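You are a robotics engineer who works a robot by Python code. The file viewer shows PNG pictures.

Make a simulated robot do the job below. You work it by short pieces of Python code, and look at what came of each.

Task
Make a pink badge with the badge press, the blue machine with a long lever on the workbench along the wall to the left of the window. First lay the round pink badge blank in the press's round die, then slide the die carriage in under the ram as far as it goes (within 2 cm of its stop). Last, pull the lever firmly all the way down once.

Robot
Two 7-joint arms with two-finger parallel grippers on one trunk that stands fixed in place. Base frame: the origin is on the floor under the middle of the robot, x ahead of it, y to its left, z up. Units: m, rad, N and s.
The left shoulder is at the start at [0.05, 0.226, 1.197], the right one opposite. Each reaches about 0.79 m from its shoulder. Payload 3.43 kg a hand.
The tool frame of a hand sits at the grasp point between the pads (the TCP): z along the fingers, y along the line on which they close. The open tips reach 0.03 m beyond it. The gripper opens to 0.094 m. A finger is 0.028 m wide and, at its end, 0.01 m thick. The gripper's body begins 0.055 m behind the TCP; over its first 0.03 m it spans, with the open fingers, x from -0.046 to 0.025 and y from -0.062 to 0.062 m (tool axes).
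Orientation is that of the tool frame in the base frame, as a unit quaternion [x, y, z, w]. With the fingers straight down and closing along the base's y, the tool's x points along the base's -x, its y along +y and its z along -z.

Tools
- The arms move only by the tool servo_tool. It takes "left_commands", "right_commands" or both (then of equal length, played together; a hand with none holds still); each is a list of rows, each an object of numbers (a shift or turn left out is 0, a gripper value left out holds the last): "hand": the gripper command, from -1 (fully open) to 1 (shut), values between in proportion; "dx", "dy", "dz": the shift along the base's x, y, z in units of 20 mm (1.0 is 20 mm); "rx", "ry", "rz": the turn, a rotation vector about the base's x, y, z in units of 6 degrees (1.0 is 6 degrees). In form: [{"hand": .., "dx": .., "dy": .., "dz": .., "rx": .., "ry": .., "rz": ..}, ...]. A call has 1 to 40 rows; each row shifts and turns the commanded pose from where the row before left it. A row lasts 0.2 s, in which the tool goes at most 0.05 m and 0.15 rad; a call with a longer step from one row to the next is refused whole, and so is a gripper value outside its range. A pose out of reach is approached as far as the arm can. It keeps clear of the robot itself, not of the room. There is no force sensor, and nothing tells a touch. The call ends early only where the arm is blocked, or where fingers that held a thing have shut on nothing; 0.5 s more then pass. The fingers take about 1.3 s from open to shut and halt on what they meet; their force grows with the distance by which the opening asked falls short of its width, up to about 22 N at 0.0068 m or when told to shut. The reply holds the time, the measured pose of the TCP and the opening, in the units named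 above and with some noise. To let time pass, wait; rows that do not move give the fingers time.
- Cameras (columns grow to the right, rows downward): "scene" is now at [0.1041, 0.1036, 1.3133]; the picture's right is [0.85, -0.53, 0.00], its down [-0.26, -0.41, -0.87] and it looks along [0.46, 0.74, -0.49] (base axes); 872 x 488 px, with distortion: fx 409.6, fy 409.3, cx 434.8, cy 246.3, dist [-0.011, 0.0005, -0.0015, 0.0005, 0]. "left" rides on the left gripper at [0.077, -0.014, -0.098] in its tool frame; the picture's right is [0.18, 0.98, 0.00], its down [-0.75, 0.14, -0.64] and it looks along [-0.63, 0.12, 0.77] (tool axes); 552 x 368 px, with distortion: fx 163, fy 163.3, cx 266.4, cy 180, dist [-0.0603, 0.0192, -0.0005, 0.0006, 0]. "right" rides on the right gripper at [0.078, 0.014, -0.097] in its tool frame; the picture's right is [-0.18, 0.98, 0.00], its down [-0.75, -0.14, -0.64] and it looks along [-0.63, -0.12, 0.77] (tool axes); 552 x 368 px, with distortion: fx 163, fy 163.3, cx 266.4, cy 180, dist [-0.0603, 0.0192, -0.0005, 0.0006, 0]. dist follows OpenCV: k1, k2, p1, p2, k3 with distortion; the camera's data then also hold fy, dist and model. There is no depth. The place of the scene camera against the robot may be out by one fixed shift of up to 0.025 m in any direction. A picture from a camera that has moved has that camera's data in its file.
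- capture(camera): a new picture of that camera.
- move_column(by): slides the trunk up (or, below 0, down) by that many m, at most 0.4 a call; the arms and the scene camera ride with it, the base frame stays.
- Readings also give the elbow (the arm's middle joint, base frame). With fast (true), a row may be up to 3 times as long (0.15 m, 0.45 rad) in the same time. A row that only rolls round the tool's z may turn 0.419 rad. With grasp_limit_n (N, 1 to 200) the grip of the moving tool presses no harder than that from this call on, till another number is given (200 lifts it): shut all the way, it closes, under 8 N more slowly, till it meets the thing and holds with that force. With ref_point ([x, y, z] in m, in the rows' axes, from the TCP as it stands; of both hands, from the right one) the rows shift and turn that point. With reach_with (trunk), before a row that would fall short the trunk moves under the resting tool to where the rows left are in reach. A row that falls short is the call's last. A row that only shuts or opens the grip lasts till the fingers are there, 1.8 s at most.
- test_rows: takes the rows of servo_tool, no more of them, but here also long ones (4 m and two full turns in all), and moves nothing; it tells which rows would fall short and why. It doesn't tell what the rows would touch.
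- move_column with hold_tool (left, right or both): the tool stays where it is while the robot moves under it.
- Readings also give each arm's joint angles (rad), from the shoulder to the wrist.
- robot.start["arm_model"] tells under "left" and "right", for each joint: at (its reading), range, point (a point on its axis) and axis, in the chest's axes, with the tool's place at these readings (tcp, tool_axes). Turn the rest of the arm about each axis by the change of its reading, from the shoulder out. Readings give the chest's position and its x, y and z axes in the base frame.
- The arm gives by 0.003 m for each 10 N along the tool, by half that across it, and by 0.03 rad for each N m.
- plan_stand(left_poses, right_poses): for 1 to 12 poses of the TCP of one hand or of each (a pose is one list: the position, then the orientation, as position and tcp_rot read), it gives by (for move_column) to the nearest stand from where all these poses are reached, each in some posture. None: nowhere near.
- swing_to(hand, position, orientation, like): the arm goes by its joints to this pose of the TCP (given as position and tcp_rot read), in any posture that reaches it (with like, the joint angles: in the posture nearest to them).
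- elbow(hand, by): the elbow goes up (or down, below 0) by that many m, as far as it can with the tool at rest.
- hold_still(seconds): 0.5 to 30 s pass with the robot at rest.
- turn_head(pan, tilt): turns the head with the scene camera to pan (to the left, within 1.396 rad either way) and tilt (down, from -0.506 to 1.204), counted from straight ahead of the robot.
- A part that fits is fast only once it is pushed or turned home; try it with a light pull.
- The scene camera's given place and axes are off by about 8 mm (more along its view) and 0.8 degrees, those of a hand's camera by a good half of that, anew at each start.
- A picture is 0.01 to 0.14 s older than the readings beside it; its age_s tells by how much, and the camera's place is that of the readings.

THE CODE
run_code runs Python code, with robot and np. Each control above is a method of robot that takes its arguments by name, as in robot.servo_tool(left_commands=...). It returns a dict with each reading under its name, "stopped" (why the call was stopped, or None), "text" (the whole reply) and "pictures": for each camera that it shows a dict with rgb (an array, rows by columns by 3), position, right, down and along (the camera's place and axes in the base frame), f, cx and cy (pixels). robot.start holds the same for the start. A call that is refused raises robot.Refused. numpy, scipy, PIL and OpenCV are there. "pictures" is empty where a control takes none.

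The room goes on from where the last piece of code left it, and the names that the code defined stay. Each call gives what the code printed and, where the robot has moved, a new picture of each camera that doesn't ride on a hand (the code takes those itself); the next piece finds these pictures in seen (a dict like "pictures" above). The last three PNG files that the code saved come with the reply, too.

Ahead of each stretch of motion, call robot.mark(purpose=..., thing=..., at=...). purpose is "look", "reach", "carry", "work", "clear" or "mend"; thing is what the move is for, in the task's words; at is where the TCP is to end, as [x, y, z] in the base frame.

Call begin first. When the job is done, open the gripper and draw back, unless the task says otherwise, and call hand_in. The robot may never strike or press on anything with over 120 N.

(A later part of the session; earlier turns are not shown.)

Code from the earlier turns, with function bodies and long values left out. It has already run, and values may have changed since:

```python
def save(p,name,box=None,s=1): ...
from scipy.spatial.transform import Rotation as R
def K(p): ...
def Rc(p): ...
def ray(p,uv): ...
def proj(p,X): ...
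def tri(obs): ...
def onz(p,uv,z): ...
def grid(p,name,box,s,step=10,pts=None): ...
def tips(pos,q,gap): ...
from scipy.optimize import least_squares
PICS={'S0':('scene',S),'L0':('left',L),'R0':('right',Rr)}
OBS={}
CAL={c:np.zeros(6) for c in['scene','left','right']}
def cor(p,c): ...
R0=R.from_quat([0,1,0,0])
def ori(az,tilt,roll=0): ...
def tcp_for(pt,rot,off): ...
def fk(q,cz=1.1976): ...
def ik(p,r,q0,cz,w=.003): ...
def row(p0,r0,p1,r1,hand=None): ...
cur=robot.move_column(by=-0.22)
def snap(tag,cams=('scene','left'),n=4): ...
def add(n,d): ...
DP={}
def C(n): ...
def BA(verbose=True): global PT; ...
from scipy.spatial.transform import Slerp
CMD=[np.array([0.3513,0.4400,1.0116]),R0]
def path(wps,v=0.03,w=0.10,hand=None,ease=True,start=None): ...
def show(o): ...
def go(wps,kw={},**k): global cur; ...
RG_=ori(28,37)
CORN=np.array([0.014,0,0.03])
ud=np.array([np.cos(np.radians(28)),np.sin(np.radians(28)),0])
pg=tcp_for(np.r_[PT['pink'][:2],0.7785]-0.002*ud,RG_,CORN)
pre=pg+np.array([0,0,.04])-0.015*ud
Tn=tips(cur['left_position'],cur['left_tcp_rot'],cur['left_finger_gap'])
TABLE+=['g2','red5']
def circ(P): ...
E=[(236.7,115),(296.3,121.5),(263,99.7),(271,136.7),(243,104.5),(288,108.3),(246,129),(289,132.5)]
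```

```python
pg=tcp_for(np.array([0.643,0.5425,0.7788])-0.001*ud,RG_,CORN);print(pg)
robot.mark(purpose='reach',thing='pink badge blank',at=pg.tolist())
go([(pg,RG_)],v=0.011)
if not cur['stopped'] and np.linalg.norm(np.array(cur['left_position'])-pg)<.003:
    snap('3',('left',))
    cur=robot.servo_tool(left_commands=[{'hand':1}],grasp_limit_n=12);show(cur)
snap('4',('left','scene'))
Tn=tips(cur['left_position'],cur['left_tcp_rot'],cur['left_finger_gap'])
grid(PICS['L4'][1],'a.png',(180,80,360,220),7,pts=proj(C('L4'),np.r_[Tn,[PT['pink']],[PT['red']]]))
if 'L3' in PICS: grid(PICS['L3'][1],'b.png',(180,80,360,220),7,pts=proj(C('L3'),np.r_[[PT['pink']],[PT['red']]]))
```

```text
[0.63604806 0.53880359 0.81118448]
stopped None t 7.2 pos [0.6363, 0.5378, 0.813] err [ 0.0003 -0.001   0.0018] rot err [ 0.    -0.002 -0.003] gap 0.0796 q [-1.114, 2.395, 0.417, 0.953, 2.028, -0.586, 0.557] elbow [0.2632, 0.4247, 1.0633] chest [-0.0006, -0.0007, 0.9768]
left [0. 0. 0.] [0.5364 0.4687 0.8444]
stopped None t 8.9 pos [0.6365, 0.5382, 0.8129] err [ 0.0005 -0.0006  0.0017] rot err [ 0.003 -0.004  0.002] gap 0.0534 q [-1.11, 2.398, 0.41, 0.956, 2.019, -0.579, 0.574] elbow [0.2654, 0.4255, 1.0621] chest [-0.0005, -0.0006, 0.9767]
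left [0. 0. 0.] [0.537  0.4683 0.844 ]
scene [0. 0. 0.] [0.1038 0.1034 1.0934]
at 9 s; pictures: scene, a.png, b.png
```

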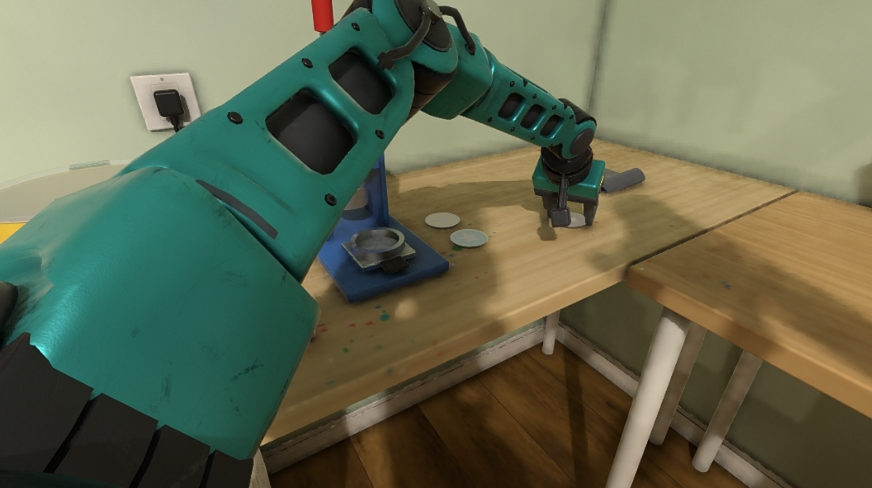

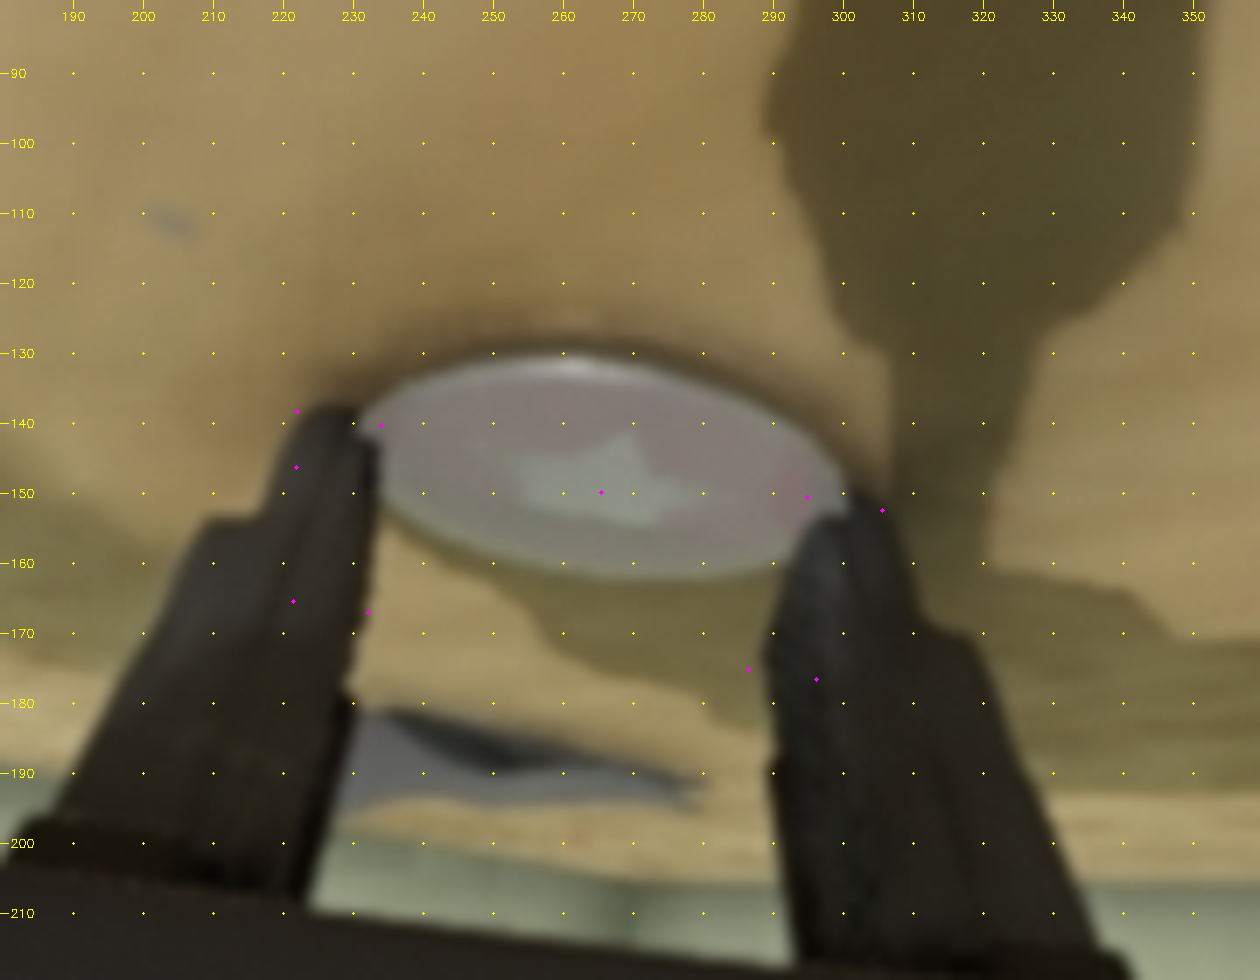

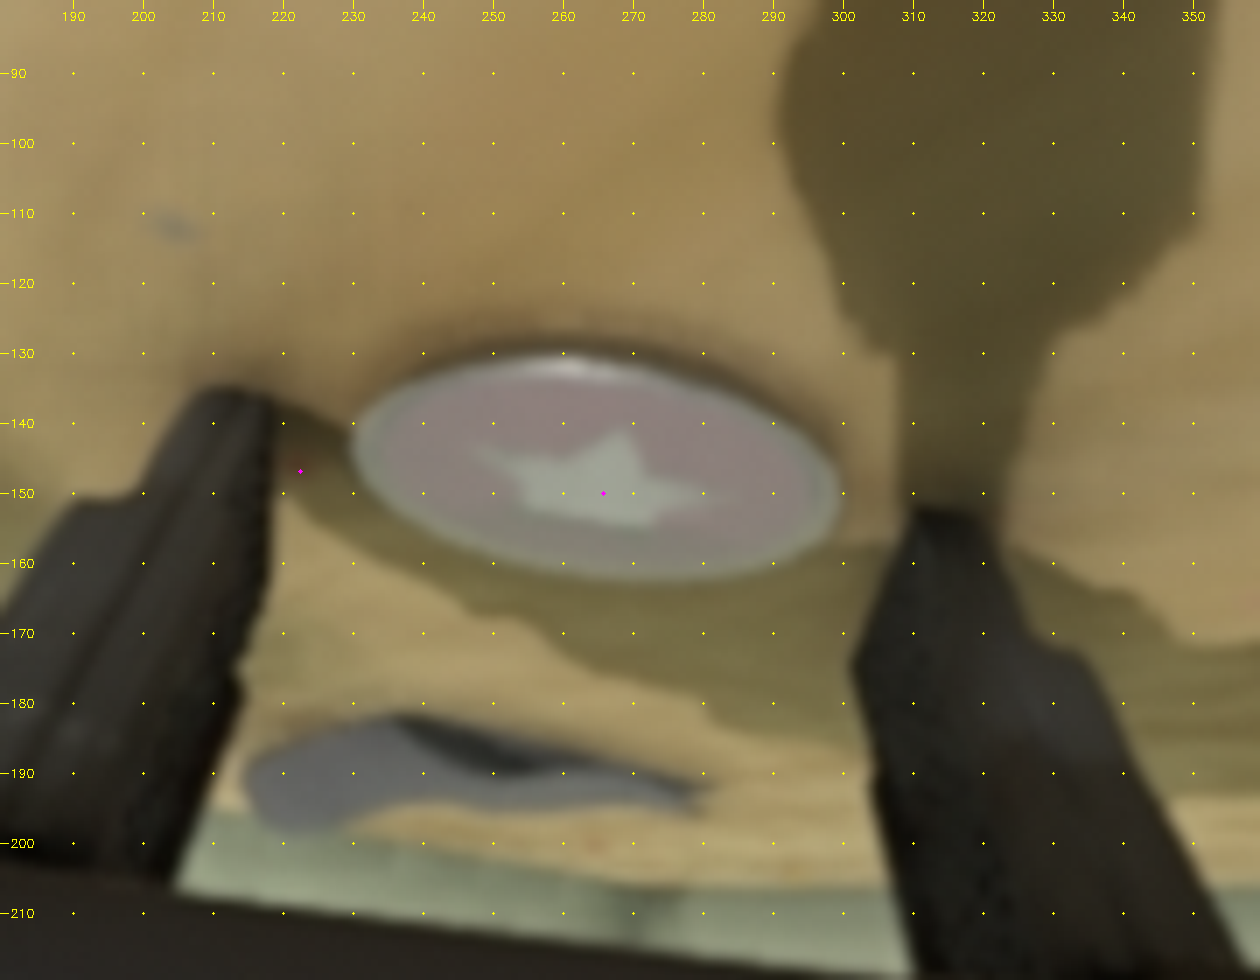

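```python
BL=R.from_quat(cur['left_tcp_rot']).inv().apply(np.array([0.643,0.5425,0.7844])-np.array([0.6364,0.538,0.8125]));print(BL);BL[1]=0
RD=ori(90,37)
pd=tcp_for([0.3072,0.5962,0.8167+0.0045],RD,BL);print(pd)
up=pg+np.array([0,0,.03])-0.008*ud
carry=[(pg+np.array([-0.07,-0.015,.07]),ori(36,37)),(pd+np.array([0.06,-0.012,.04]),ori(80,37)),(pd+np.array([0,0,.018]),RD)]
print(robot.test_rows(left_commands=path([(up,RG_)]+carry+[(pd,RD)]))['text'])
q=np.array(cur['left_joint angles'])
for p,r_ in carry:
    q,e=ik(p,r_,q,.977);print(np.round(q,2),round(e,4),np.round(fk(q,.977)[2][3],3))
robot.mark(purpose='carry',thing='pink badge blank',at=pd.tolist())
go([(up,RG_)],v=0.012)
snap('5',('left',))
grid(PICS['L5'][1],'a.png',(180,80,360,220),7)
```

```text
[0.01070728 0.00083712 0.02716751]
[0.3072     0.5884014  0.84934074]
every row is in reach
[-0.65  2.41  0.09  1.38  1.87 -0.64  0.95] 0.0001 [0.203 0.427 1.147]
[-0.2   2.54 -0.43  1.87  1.7  -0.83  1.78] 0.0001 [0.116 0.405 1.214]
[-0.13  2.54 -0.57  1.99  1.62 -0.83  1.97] 0.0 [0.099 0.408 1.216]
stopped None t 10.0 pos [0.6277, 0.5358, 0.8401] err [-0.0013  0.0008 -0.0011] rot err [ 0.001 -0.003  0.006] gap 0.0534 q [-1.009, 2.381, 0.382, 1.028, 1.99, -0.623, 0.597] elbow [0.2493, 0.4275, 1.0818] chest [-0.0001, -0.0004, 0.9767]
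left [0. 0. 0.] [0.5287 0.4654 0.8719]
at 10 s; pictures: scene, a.png
```

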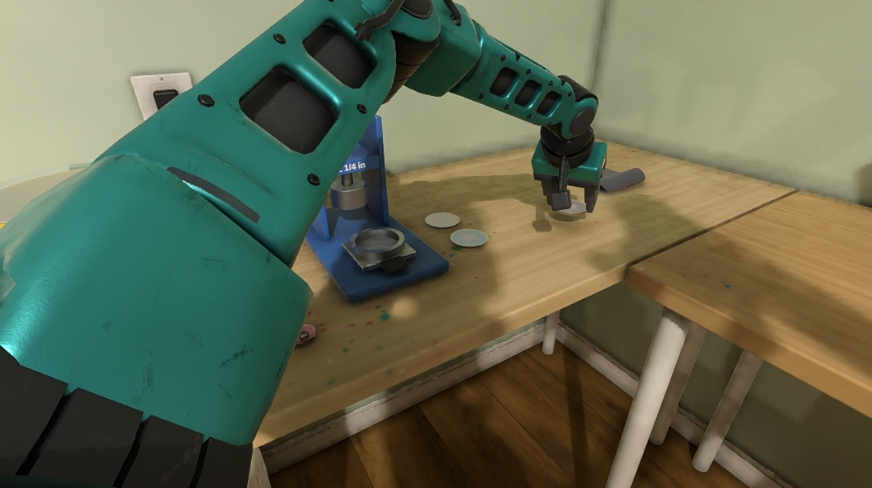

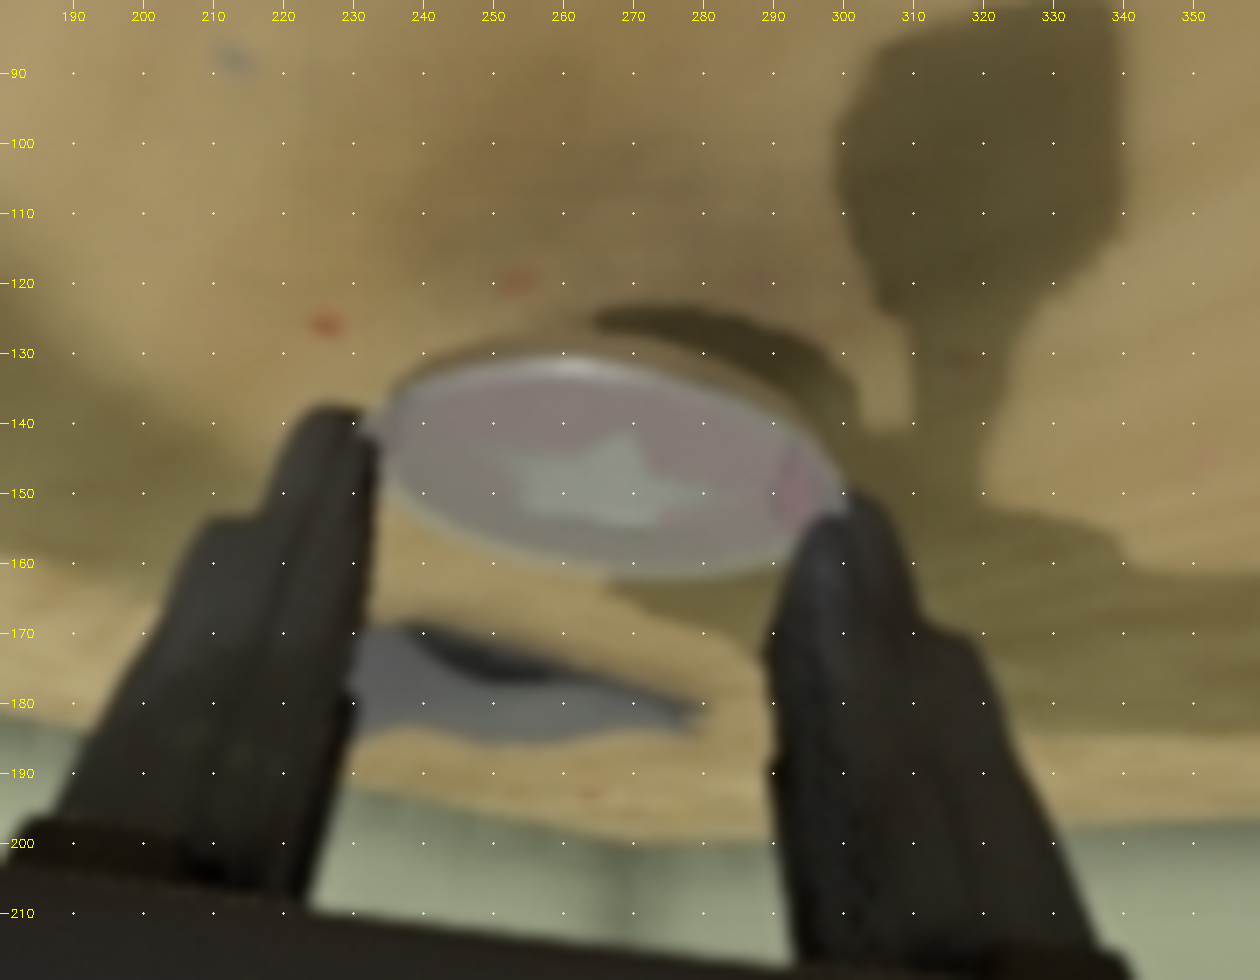

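```python
carry[-1]=(pd+np.array([0,0,.024]),RD)
go(carry,v=0.028,w=0.09)
snap('6',('left','scene'))
def ring(c,r,n=36):
    a=np.linspace(0,2*np.pi,n,endpoint=False);return np.array(c)+np.c_[r*np.cos(a),r*np.sin(a),0*a]
ks=['carFR','carFL','carBL','carBR','baseFL','baseFR','die']
grid(PICS['L6'][1],'a.png',(170,40,370,200),6,pts=proj(C('L6'),np.r_[ring(PT['die'],.031),[PT[k] for k in ks]]))
save(PICS['L6'][1],'b.png',None,2)
```

```text
stopped None t 13.1 pos [0.3065, 0.5888, 0.8746] err [-0.0007  0.0004  0.0013] rot err [ 0.002 -0.005 -0.003] gap 0.0533 q [0.073, 2.314, -0.515, 1.988, 1.464, -1.112, 1.943] elbow [0.0516, 0.4555, 1.1745] chest [-0.0002, -0.0004, 0.9767]
left [0. 0. 0.] [0.3208 0.4676 0.9077]
scene [0. 0. 0.] [0.104  0.1036 1.0933]
at 13 s; pictures: scene, a.png, b.png
```

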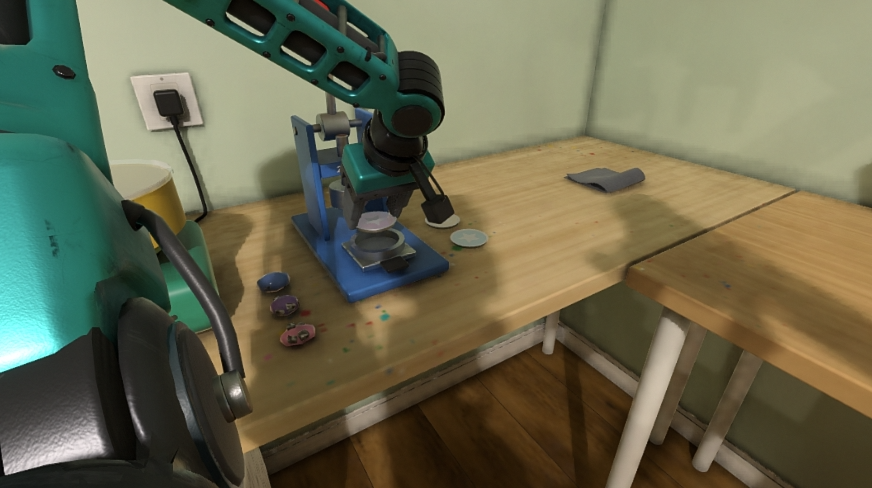

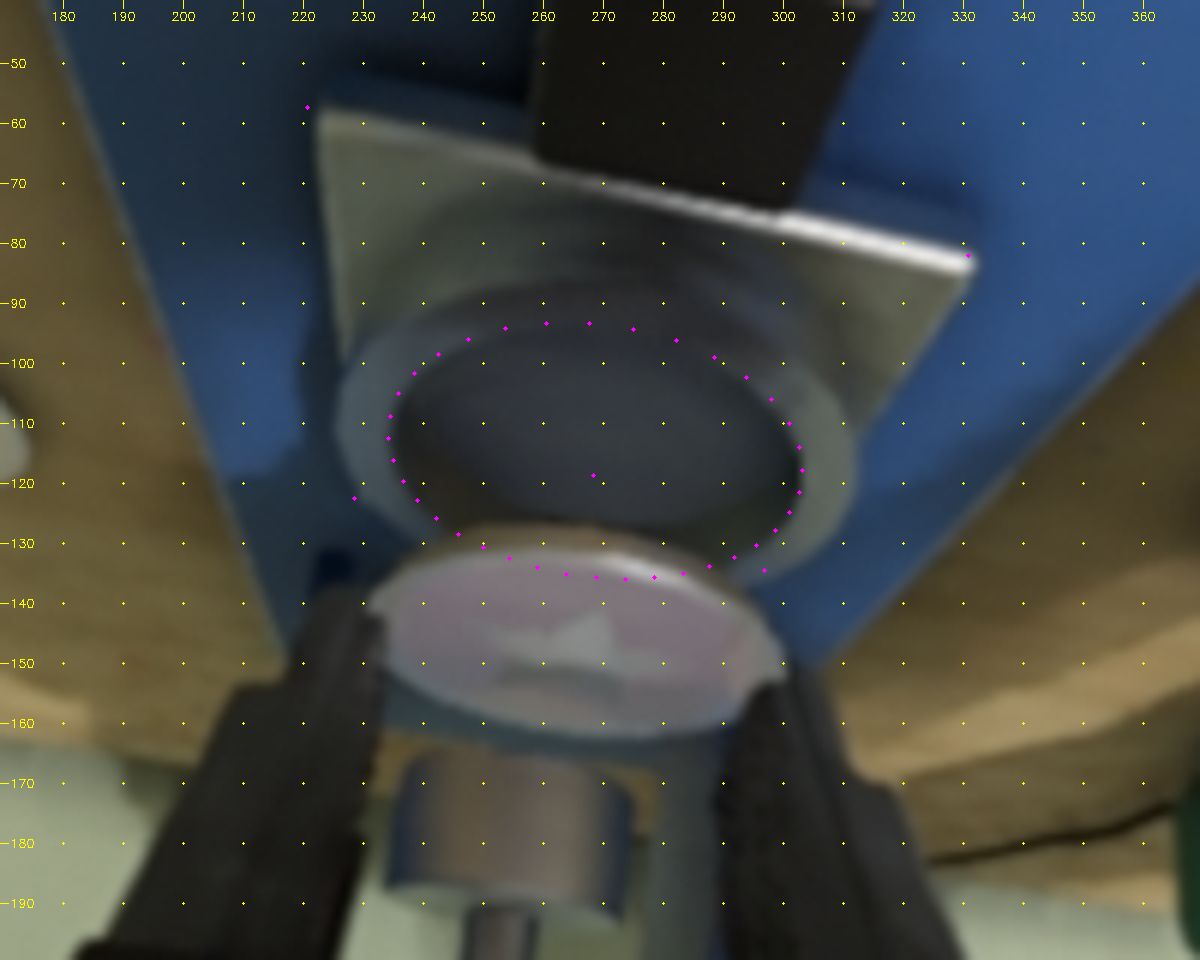

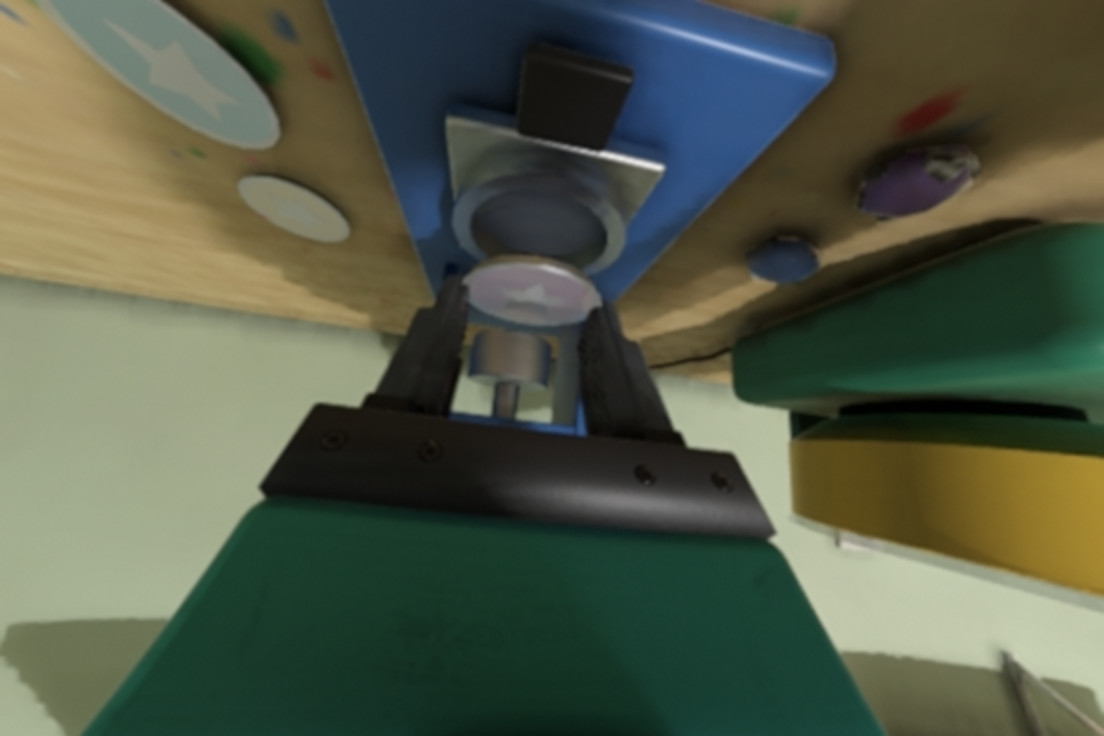

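```python
add('L6',dict(carFR=(222.3,57.7),carFL=(332,83.3),baseFL=(414,35),dot=(141.8,13),white=(145.5,105.5)))
OBS['baseFL'].pop('L6');OBS['white'].pop('L6')
BA(False);print({k:np.round(PT[k],4) for k in['carFR','carFL','carBL','carBR','die','ramtop','hub']},DP['L6'])
Ein=[(234.6,111),(303,117.5),(240,100.5),(250,95.3),(265,93.4),(283,96.5),(297,105.5),(240,123.5),(298,128)]
for z in [.816,.817,.818]:print(z,circ([onz(C('L6'),e,z) for e in Ein]))
cb=CMD[0]+RD.apply(BL);print(cb)
grid(PICS['S6'][1],'a.png',(335,195,425,280),12,pts=proj(C('S6'),np.r_[ring(PT['die'],.031),ring(cb,.03),[cb]]))
grid(PICS['L6'][1],'b.png',(215,80,325,175),10,pts=proj(C('L6'),np.r_[ring(PT['die'],.031),ring(cb,.03),[cb]]))
grid(PICS['L6'][1],'c.png',(215,0,345,95),9)
```

```text
{'carFR': array([0.3473, 0.5555, 0.8032]), 'carFL': array([0.2673, 0.5561, 0.8032]), 'carBL': array([0.2664, 0.6364, 0.8029]), 'carBR': array([0.3479, 0.6359, 0.8032]), 'die': array([0.3064, 0.5954, 0.8168]), 'ramtop': array([0.307 , 0.6957, 0.9434]), 'hub': array([0.3084, 0.7288, 0.9506])} [ 3.78353489e-04 -2.39668595e-04  8.34440108e-05]
0.816 (array([0.3075, 0.5959, 0.031 ]), array([-0.0001,  0.0001,  0.0001, -0.    , -0.0001,  0.0002, -0.0001,
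        0.    , -0.    ]))
0.817 (array([0.3076, 0.5944, 0.0306]), array([-0.0001,  0.0001,  0.0001, -0.    , -0.0001,  0.0002, -0.0001,
        0.    , -0.    ]))
0.818 (array([0.3077, 0.593 , 0.0303]), array([-0.0001,  0.0001,  0.0001, -0.    , -0.0001,  0.0002, -0.0001,
        0.    , -0.    ]))
[0.3072 0.5962 0.8452]
at 13 s; pictures: a.png, b.png, c.png
```

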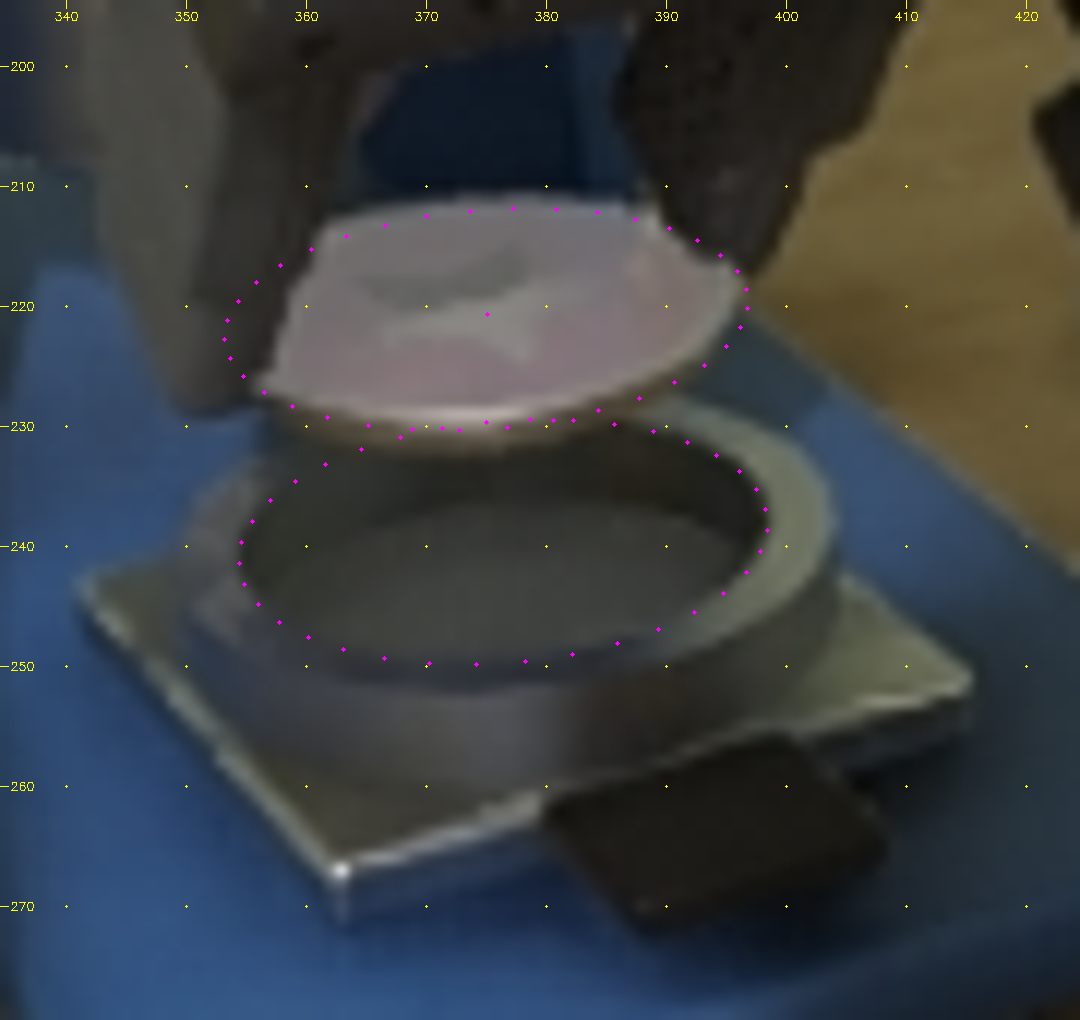

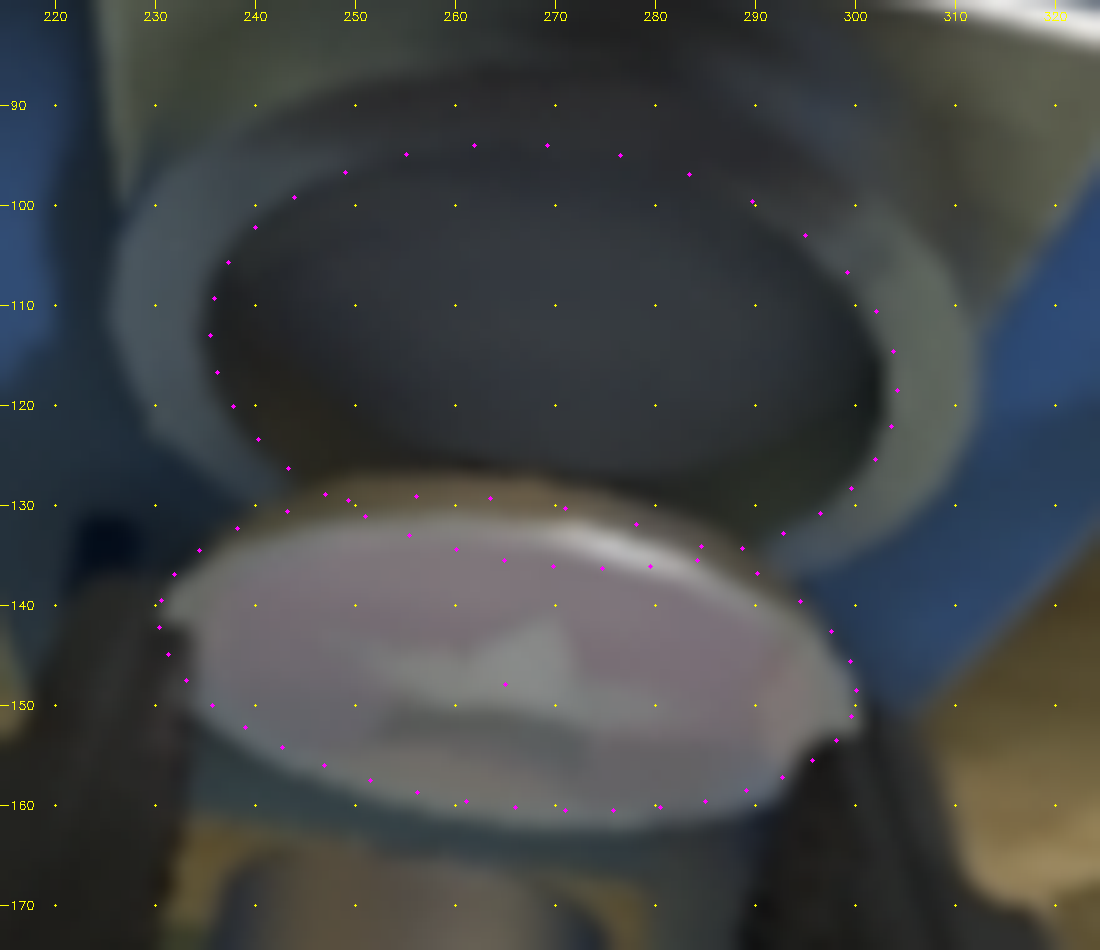

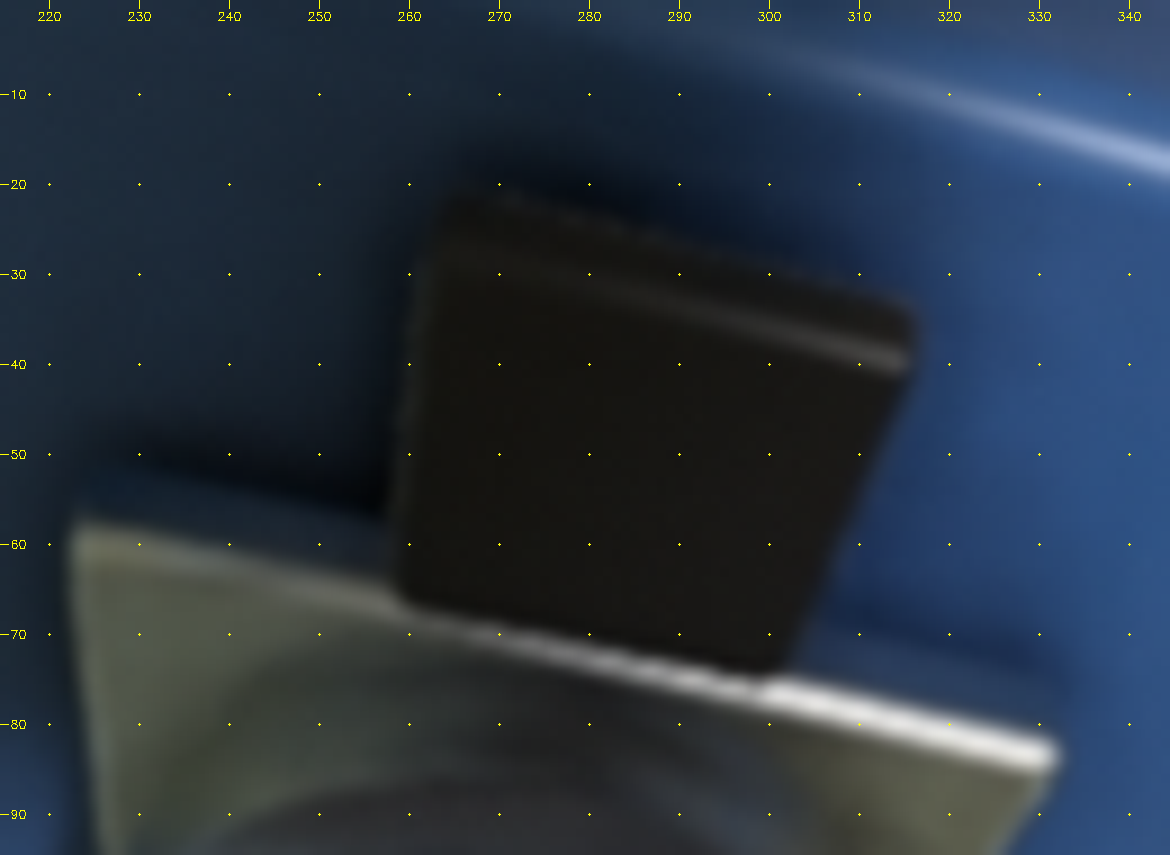

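```python
b,e=tri([(C('L6'),(265.7,149.7)),(C('S6'),(374.8,219.8))]);print(b,e)
dl=proj(C('L6'),np.array([0.3075,0.5952,0.8165]))[0]
d,e=tri([(C('L6'),tuple(dl)),(C('S6'),tuple(proj(C('S6'),PT['die'])[0]))]);print(d,e)
delta=d-b;delta[2]+=0.0052;print(delta)
assert np.abs(delta[:2]).max()<.003
tgt=CMD[0]+delta;print(tgt,tgt+RD.apply(CORN))
robot.mark(purpose='carry',thing='pink badge blank',at=tgt.tolist())
go([(tgt,RD)],v=0.007)
snap('7',('left','scene'))
grid(PICS['S7'][1],'a.png',(335,195,425,280),12,pts=proj(C('S7'),ring(PT['die'],.031)))
grid(PICS['L7'][1],'b.png',(210,90,325,185),10,pts=proj(C('L7'),ring(d,.031)))
```

```text
[0.30653604 0.59550046 0.84702241] [array([ 0., -0.]), array([-0., -0.])]
[0.30727132 0.59729177 0.81540826] [array([0. , 0.3]), array([0.1, 0.2])]
[ 0.00073528  0.00179131 -0.02641415]
[0.30793528 0.59019271 0.84692658] [0.30793528 0.59706626 0.81454211]
stopped None t 14.2 pos [0.3081, 0.5894, 0.8486] err [ 0.0002 -0.0008  0.0017] rot err [ 0.014  0.    -0.001] gap 0.0533 q [0.019, 2.269, -0.518, 1.993, 1.389, -1.096, 2.012] elbow [0.0643, 0.4645, 1.1647] chest [-0.0006, -0.0009, 0.9768]
left [0. 0. 0.] [0.3214 0.469  0.8824]
scene [0. 0. 0.] [0.1035 0.103  1.0936]
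at 14 s; pictures: scene, a.png, b.png
```

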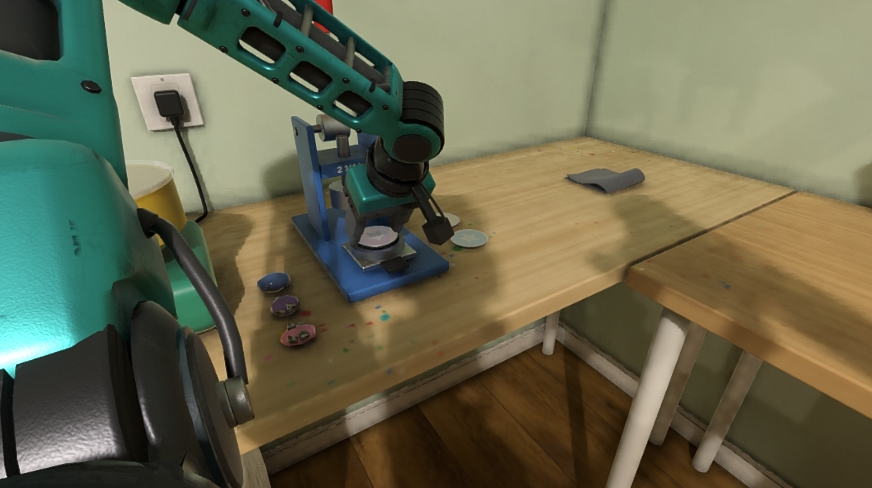

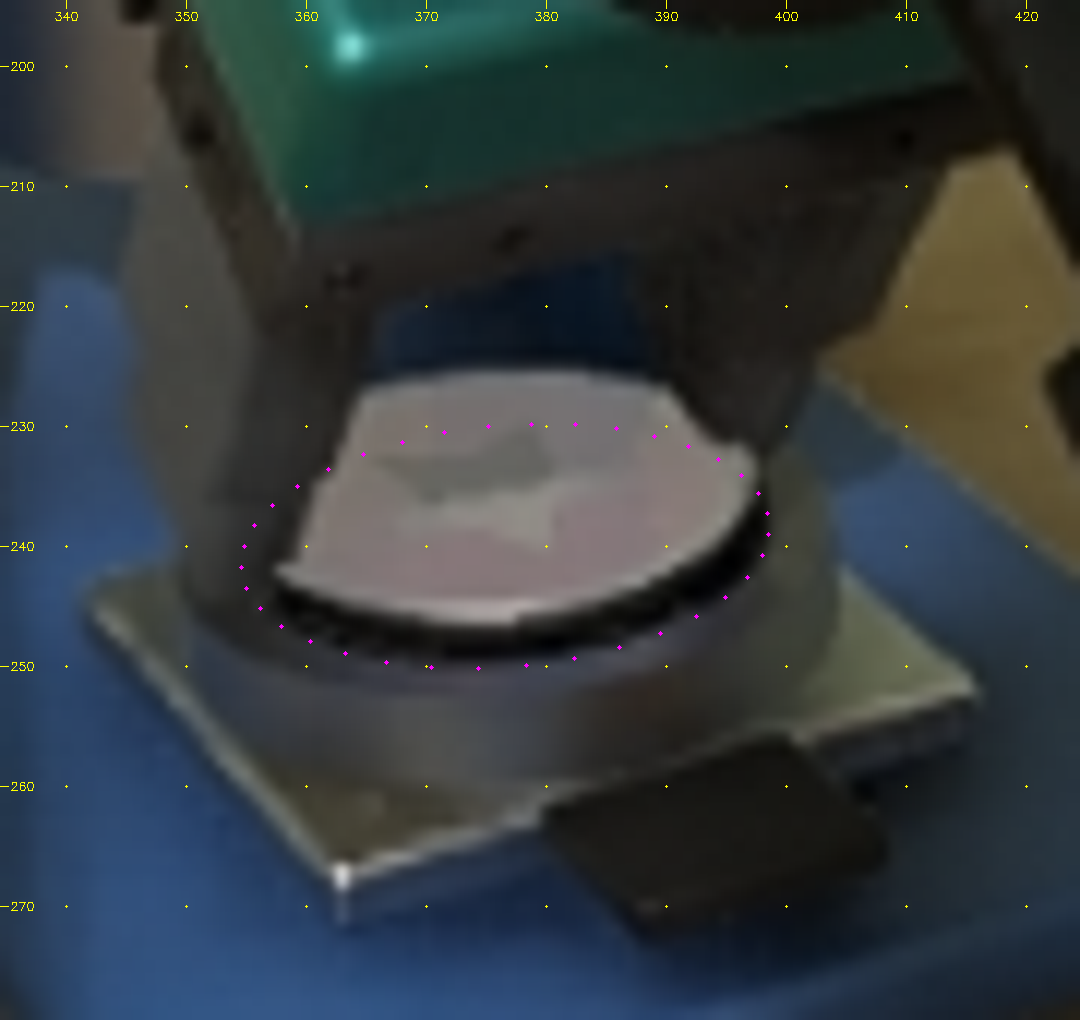

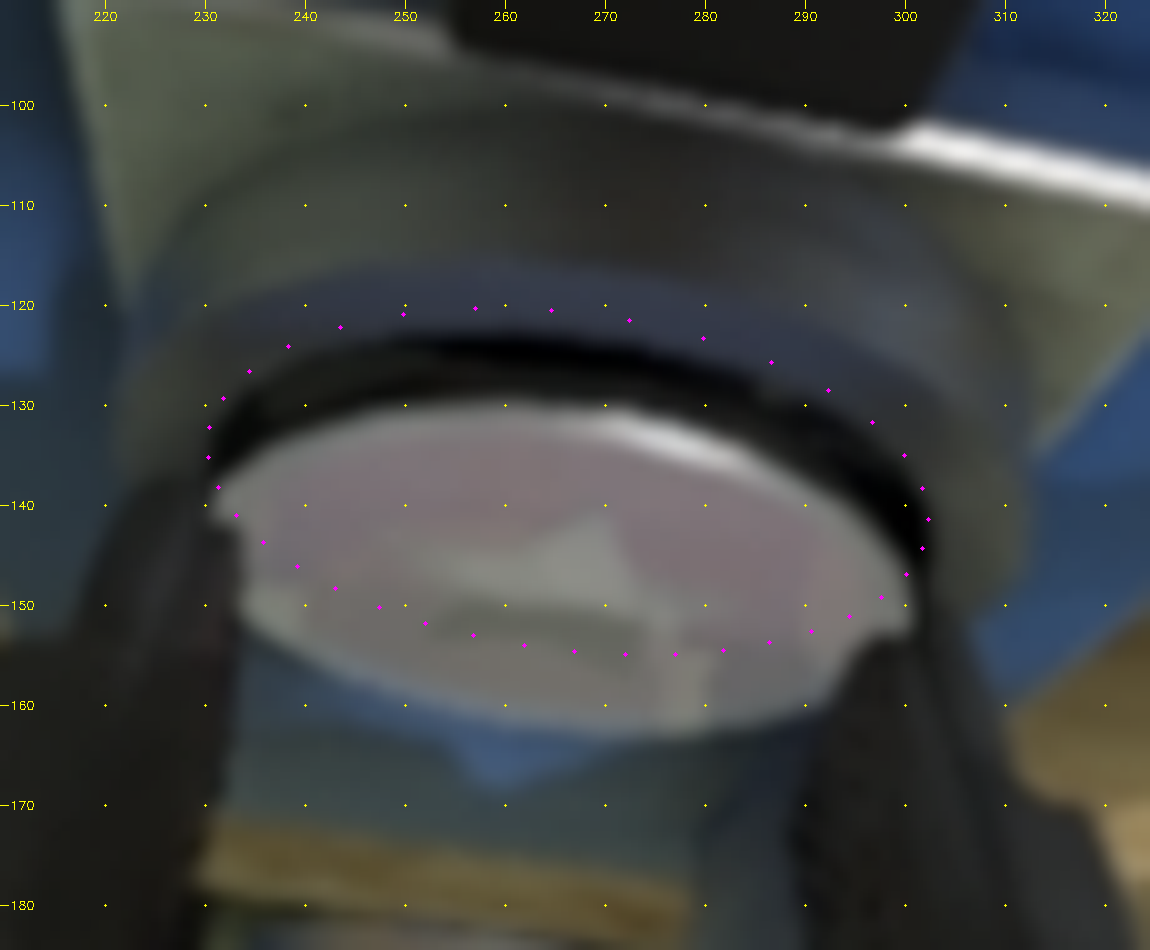

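```python
tgt=CMD[0]+np.array([-0.0003,-0.002,0.0012])
robot.mark(purpose='carry',thing='pink badge blank',at=tgt.tolist())
go([(tgt,RD)],v=0.007)
snap('8',('left','scene'))
grid(PICS['S8'][1],'a.png',(335,195,425,280),12)
grid(PICS['L8'][1],'b.png',(210,90,325,185),10)
```

```text
stopped None t 14.7 pos [0.3081, 0.5894, 0.8486] err [0.0005 0.0012 0.0005] rot err [ 0.011 -0.002 -0.002] gap 0.0533 q [0.023, 2.271, -0.518, 1.995, 1.391, -1.098, 2.012] elbow [0.0632, 0.4625, 1.1656] chest [-0.0004, -0.0004, 0.9766]
left [0. 0. 0.] [0.3214 0.4691 0.8825]
scene [0. 0. 0.] [0.1039 0.1036 1.0933]
at 15 s; pictures: scene, a.png, b.png
```

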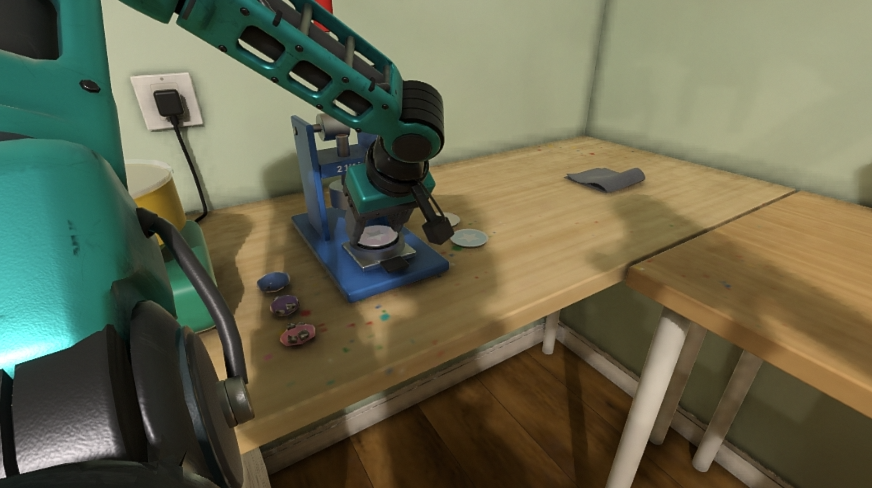

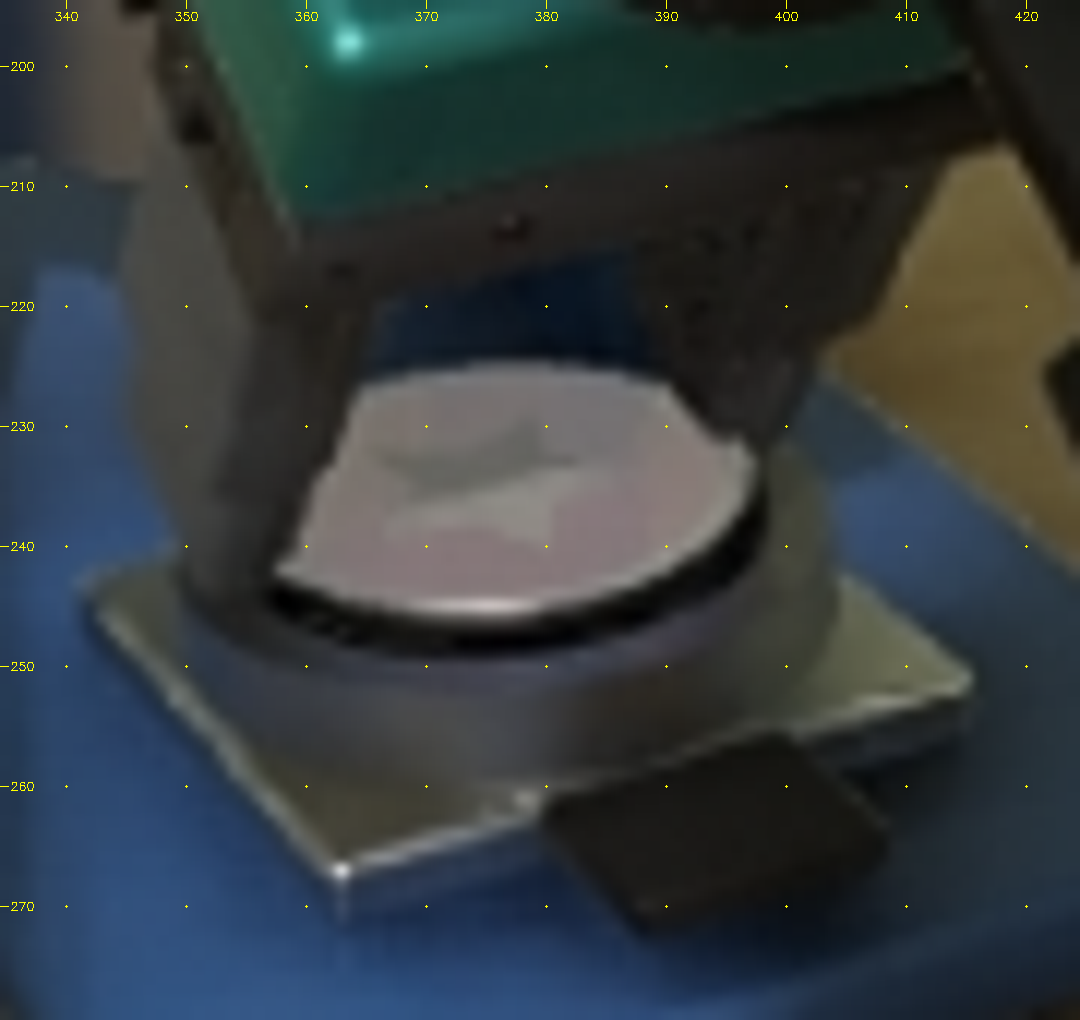

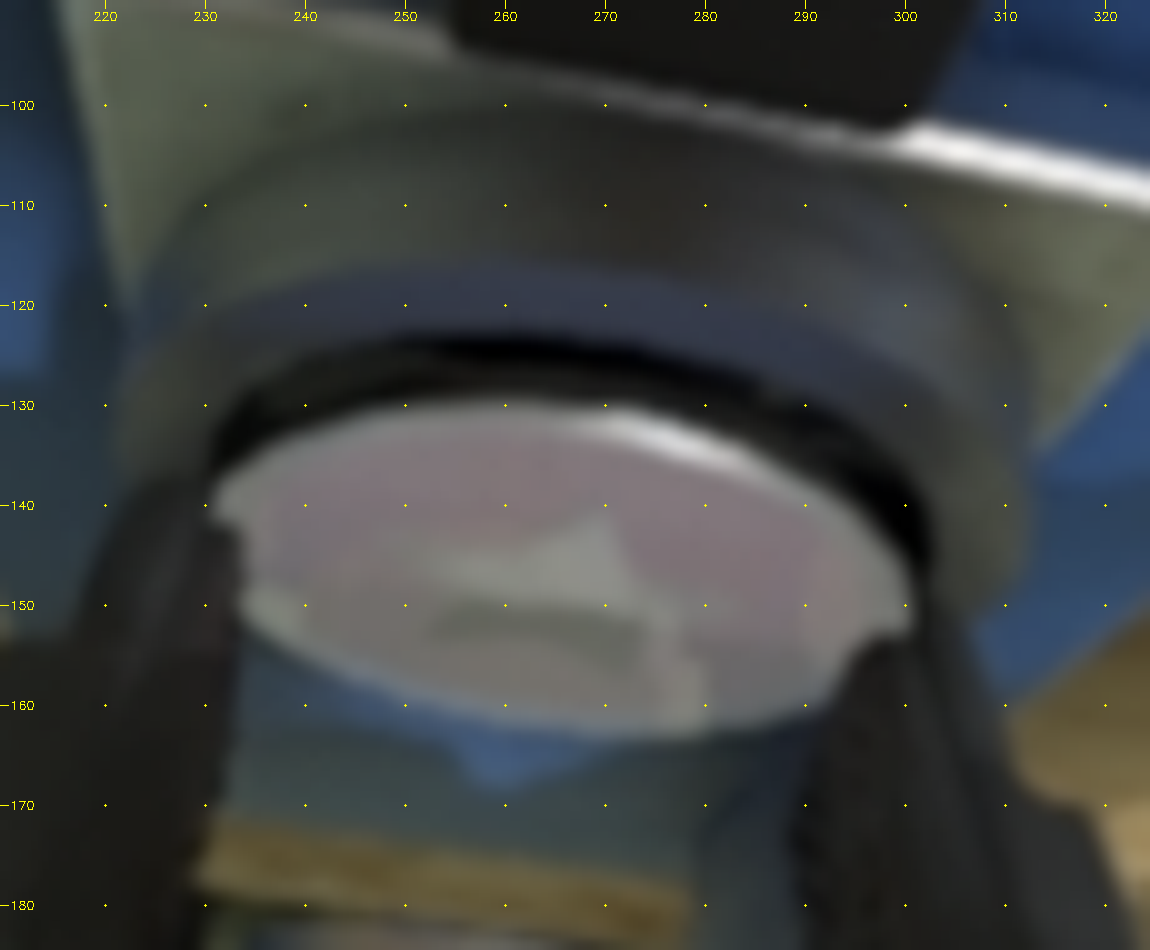

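```python
tgt=CMD[0]+np.array([0,-0.0006,0.0016])
robot.mark(purpose='carry',thing='pink badge blank',at=tgt.tolist())
go([(tgt,RD)],v=0.007)
snap('9',('left','scene'))
grid(PICS['S9'][1],'a.png',(335,195,425,280),12)
grid(PICS['L9'][1],'b.png',(210,90,325,185),10)
```

```text
stopped None t 15.1 pos [0.3082, 0.5882, 0.8506] err [0.0006 0.0006 0.0009] rot err [ 0.009  0.    -0.004] gap 0.0533 q [0.023, 2.271, -0.515, 1.998, 1.393, -1.1, 2.012] elbow [0.0632, 0.4625, 1.1656] chest [-0.0003, -0.0005, 0.9766]
left [0. 0. 0.] [0.3223 0.4677 0.8802]
scene [0. 0. 0.] [0.104  0.1035 1.0933]
at 15 s; pictures: scene, a.png, b.png
```

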